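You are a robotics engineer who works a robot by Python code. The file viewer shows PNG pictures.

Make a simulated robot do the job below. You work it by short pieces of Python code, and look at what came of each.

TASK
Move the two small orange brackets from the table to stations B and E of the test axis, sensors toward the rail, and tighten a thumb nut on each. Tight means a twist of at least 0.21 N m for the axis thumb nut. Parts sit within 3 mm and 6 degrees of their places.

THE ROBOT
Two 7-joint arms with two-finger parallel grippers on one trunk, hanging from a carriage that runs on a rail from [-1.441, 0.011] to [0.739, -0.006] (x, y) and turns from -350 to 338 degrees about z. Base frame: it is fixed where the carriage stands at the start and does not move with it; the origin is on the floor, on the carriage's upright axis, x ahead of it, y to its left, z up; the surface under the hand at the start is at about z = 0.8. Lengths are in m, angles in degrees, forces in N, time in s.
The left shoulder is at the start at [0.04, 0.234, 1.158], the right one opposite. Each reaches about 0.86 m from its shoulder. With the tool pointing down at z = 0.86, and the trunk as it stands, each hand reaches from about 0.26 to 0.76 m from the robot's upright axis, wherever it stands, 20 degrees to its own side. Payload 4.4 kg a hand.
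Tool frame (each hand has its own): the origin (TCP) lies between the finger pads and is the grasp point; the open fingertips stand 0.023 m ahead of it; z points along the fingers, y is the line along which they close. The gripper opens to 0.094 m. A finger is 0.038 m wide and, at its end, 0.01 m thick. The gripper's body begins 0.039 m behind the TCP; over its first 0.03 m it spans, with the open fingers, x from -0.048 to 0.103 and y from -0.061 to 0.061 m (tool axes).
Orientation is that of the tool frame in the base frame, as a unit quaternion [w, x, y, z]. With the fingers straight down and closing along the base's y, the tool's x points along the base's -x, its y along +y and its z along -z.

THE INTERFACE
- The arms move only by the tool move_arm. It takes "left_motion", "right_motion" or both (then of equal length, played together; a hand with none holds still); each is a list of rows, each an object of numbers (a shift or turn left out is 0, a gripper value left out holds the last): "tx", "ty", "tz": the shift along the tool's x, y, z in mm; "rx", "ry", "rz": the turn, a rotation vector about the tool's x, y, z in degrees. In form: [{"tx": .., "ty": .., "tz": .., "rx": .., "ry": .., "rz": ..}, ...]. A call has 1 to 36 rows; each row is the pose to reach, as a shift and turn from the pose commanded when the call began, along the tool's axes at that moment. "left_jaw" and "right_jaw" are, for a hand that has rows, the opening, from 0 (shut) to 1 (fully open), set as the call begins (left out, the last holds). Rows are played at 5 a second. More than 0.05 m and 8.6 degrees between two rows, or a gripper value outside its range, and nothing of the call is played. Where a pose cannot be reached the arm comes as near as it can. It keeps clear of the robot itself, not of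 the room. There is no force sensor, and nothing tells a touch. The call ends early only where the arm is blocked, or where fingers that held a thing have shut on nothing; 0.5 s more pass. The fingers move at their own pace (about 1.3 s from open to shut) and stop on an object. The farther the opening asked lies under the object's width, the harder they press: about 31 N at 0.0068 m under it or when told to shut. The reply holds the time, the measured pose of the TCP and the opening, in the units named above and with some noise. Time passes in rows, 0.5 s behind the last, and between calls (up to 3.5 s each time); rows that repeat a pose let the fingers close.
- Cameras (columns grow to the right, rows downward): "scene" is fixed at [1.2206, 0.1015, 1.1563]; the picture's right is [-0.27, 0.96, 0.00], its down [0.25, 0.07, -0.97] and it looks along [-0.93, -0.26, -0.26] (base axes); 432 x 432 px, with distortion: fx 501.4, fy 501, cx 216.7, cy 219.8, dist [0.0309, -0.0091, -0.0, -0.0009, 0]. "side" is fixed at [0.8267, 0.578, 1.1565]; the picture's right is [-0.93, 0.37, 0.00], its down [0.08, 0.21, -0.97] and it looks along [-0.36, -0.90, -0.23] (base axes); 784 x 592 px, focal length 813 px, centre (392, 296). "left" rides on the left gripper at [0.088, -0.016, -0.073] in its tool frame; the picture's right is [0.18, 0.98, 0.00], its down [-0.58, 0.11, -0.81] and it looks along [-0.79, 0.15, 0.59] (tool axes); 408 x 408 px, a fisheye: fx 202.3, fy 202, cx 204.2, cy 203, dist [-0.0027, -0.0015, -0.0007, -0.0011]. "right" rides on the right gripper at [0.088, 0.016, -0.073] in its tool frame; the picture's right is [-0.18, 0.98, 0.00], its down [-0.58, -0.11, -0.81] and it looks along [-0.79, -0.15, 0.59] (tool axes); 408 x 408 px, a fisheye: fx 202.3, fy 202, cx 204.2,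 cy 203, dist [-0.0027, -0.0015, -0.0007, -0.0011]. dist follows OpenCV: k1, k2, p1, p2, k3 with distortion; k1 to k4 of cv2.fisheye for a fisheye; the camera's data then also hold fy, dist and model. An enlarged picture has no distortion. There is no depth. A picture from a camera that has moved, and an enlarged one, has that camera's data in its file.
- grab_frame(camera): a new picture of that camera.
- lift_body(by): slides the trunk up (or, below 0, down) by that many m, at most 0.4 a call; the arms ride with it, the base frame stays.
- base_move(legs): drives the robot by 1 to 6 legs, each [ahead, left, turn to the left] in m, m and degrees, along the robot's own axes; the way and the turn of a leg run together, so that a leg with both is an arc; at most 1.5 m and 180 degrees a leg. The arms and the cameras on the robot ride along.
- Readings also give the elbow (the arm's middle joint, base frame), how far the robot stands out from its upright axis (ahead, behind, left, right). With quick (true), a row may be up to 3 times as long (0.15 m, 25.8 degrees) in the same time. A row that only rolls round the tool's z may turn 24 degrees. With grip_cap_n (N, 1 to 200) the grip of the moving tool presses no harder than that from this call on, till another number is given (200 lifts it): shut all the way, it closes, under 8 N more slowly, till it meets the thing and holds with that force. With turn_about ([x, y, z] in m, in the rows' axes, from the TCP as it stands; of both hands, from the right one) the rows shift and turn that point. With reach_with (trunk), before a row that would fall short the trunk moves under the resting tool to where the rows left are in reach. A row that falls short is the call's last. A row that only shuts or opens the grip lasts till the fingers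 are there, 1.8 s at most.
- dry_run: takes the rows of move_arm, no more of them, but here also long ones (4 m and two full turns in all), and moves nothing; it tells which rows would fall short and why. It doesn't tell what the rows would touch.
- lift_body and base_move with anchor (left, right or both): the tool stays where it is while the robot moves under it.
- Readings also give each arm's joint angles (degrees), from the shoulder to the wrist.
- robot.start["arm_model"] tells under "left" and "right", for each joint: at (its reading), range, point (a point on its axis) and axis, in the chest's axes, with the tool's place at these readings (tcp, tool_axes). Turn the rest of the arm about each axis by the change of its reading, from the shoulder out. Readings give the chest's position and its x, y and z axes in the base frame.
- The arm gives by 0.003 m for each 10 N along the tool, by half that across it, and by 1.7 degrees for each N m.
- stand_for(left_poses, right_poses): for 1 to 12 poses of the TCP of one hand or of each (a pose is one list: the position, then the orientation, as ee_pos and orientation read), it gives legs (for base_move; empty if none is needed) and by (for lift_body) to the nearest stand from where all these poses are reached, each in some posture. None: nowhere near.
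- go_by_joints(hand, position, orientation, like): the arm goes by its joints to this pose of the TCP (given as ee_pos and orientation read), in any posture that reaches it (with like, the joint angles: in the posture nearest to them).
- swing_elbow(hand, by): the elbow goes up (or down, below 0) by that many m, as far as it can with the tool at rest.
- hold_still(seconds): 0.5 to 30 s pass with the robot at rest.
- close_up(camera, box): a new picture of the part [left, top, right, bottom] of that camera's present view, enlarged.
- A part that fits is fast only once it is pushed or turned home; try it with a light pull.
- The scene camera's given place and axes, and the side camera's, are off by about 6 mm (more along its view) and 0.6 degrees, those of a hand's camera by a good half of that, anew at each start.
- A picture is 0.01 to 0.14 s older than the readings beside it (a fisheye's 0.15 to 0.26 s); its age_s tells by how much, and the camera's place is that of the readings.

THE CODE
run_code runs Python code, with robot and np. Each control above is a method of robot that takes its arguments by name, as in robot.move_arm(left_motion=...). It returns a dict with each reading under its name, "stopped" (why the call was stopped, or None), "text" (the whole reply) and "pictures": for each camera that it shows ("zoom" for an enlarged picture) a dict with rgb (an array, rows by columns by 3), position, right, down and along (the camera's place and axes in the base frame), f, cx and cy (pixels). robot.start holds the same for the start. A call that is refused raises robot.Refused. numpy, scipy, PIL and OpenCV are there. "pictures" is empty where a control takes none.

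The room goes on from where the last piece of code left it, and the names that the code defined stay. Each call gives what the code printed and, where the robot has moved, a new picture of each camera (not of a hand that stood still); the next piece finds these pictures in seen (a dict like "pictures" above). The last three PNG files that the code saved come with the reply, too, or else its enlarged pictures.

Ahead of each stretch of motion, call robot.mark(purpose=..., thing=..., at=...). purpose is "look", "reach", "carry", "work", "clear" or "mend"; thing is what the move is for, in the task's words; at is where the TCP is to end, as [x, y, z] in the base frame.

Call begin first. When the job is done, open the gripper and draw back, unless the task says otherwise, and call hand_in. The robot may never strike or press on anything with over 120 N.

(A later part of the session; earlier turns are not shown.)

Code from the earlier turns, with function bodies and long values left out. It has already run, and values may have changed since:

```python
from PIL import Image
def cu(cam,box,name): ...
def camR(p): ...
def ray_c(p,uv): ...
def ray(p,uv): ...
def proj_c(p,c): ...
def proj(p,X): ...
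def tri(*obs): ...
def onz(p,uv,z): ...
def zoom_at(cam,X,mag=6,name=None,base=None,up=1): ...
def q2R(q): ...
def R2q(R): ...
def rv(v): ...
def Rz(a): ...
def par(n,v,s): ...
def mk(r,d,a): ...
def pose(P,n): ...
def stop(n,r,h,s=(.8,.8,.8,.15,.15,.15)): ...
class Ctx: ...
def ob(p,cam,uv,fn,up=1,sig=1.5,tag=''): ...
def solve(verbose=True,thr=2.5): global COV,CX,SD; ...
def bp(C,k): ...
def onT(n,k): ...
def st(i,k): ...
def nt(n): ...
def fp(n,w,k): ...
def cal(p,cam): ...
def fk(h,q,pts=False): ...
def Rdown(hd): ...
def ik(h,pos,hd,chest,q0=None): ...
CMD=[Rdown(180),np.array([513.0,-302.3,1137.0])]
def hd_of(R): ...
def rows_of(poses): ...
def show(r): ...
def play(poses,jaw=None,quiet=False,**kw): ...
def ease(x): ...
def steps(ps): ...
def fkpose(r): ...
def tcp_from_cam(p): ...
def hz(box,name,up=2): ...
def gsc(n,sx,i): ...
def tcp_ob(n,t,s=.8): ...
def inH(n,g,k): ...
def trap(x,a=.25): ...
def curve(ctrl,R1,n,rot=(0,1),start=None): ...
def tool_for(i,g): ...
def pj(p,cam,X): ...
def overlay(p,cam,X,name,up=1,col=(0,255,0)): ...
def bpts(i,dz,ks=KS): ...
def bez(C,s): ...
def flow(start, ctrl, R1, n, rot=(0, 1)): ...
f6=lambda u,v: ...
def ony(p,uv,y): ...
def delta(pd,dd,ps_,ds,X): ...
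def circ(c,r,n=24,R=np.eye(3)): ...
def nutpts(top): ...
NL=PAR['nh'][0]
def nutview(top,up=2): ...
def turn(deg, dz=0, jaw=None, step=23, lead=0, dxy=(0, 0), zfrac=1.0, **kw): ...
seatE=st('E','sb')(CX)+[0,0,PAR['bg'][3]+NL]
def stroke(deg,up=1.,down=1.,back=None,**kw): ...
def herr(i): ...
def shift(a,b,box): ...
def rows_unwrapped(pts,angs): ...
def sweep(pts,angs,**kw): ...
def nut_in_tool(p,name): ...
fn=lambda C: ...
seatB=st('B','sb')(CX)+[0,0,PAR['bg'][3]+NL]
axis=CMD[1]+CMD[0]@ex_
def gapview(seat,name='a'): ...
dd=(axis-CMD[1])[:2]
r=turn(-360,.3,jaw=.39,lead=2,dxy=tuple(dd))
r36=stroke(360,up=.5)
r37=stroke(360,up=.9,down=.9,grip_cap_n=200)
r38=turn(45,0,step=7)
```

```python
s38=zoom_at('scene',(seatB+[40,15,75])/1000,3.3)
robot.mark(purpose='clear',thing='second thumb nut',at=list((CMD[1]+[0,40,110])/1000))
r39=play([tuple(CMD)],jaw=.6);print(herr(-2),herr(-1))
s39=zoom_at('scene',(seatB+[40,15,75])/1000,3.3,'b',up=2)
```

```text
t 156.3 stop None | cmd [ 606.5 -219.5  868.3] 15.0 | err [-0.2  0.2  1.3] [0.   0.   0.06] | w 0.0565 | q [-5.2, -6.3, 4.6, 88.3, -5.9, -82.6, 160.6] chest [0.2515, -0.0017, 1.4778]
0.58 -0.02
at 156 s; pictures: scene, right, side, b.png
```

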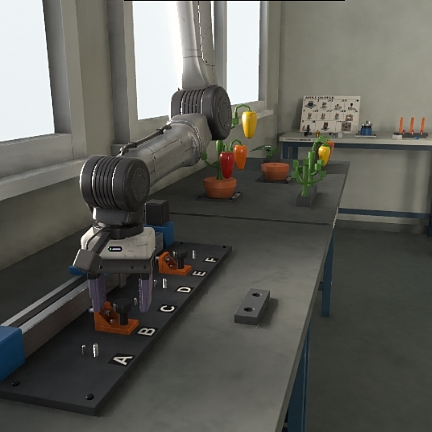

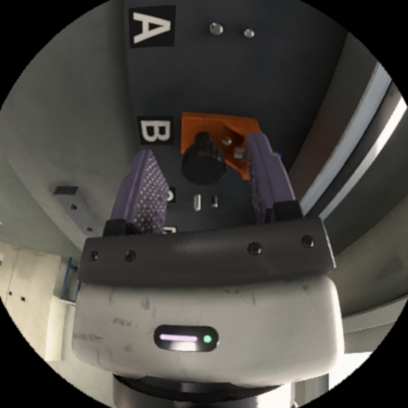

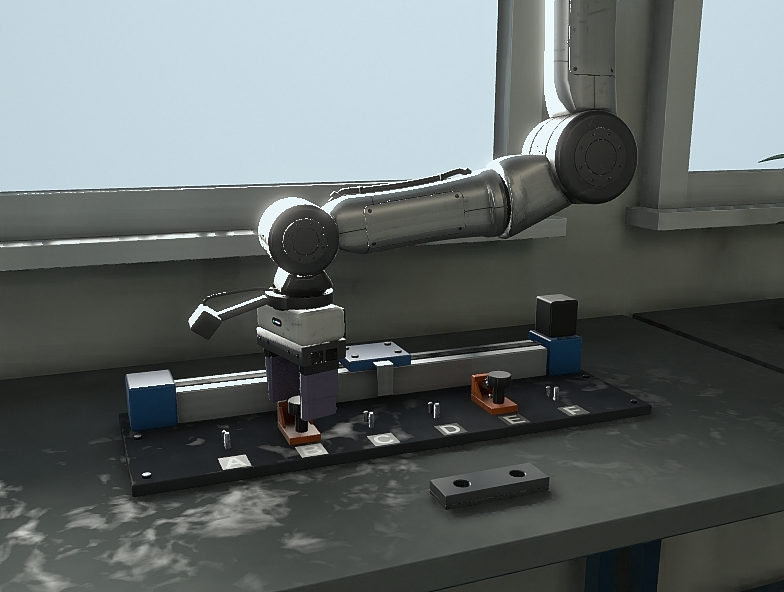

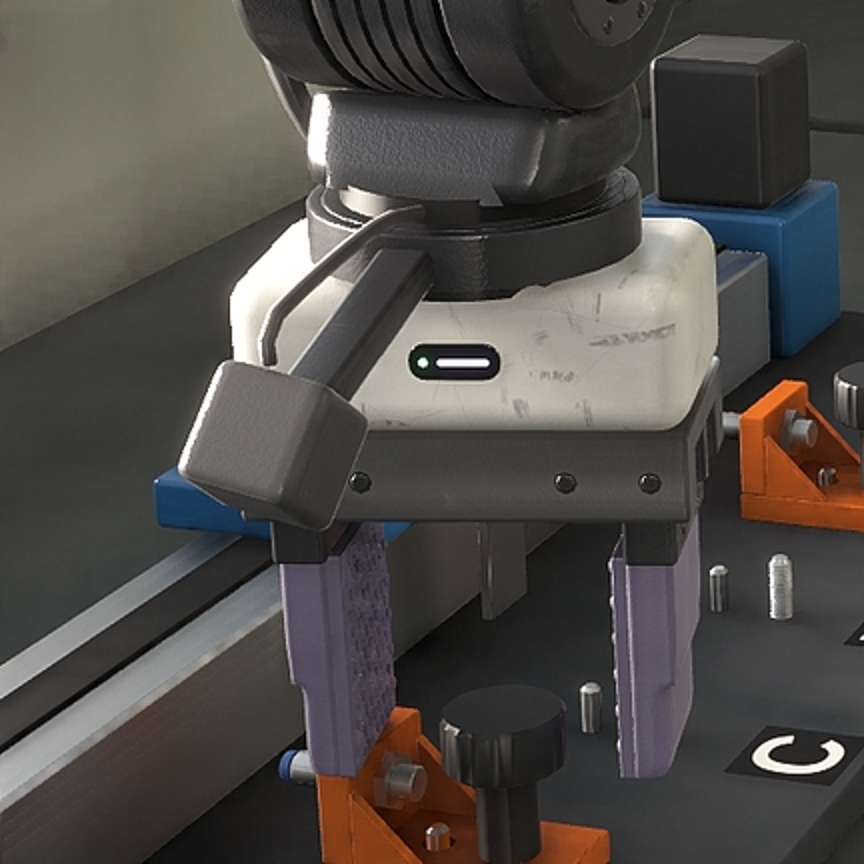

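```python
cb=shift(s38,s39,(115,190,175,250));bl=shift(s38,s39,(275,95,322,135));deg=np.degrees((bl[0]-cb[0])/2.6/88);print(cb,bl,'deg',deg,'Nm',deg/1.7)
if deg>.45:
    ps=curve([CMD[1]+[0,0,70],CMD[1]+[0,40,110]],Rz(20)@CMD[0],9,(.3,1))
    d=robot.dry_run(right_motion=rows_of(ps));print(d['text'])
    r40=play(ps,jaw=1)
```

```text
[-1.7256 -1.0724] [ 0.5754 -0.8081] deg 0.5762043110944015 Nm 0.3389437124084715
every row is in reach
t 158.5 stop None | cmd [ 606.5 -179.5  978.3] 35.0 | err [ 0.6 -0.6  2.5] [ 0.14 -0.07  0.17] | w 0.0941 | q [-6.1, -5.4, -4.5, 107.7, -5.8, -102.0, 147.4] chest [0.2516, -0.0018, 1.4783]
at 158 s; pictures: scene, right, side
```

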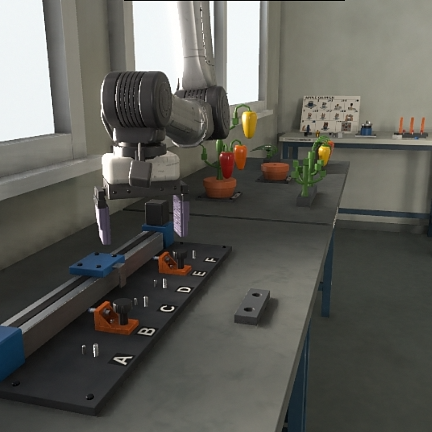

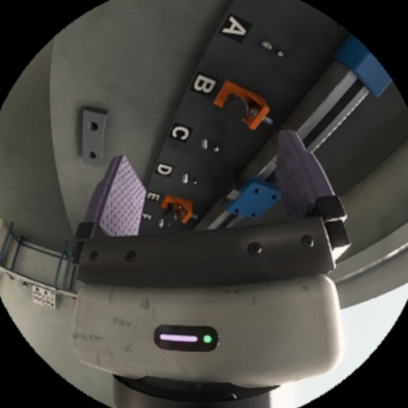

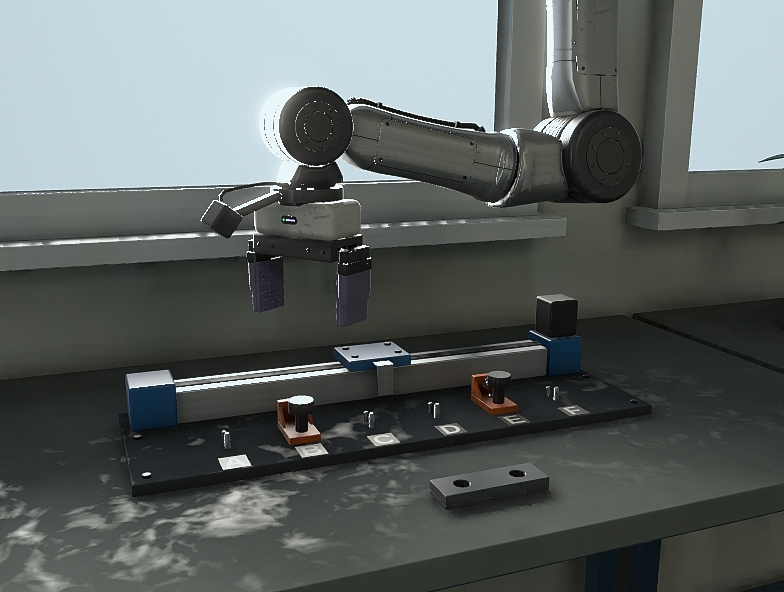

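```python
for i,n,seat in(('B','a',seatB),('E','b',seatE)):
    d=zoom_at('side',(seat+[0,0,-22])/1000,6);overlay(d,'side',np.vstack([bpts(i,0,['b+T','b+0','b-T','b-0','f+0','f+H']),seat]),n)
p=cu('scene',[70,225,220,375],'c');Image.fromarray(p['rgb']).resize((864,864),Image.BICUBIC).save('c.png')
```

```text
(432, 432, 3) {'position': array([1.2206, 0.1015, 1.1563]), 'right': array([-0.2689,  0.9632,  0.    ]), 'down': array([ 0.2515,  0.0702, -0.9653]), 'along': array([-0.9298, -0.2595, -0.2611]), 'f': 1447.4, 'cx': 422.1, 'cy': -15.2, 'age_s': 0.032}
at 158 s; pictures: a.png, b.png, c.png
```

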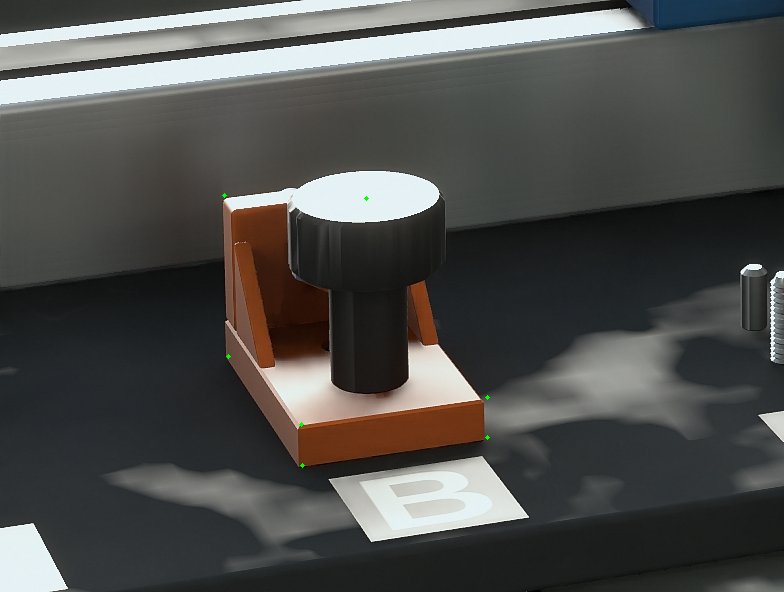

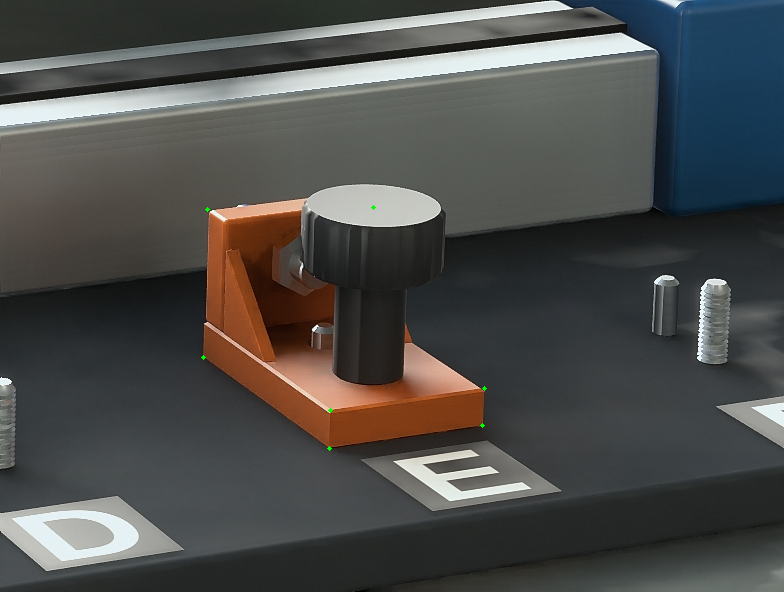

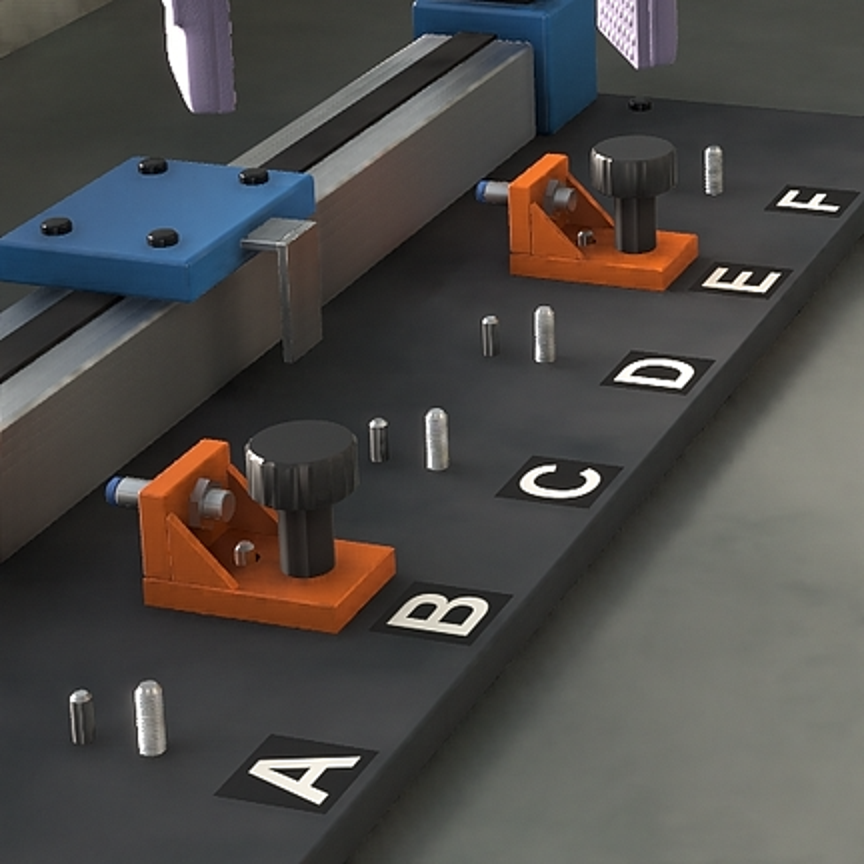

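Request:
hand_in()

```text
Handed in.
```

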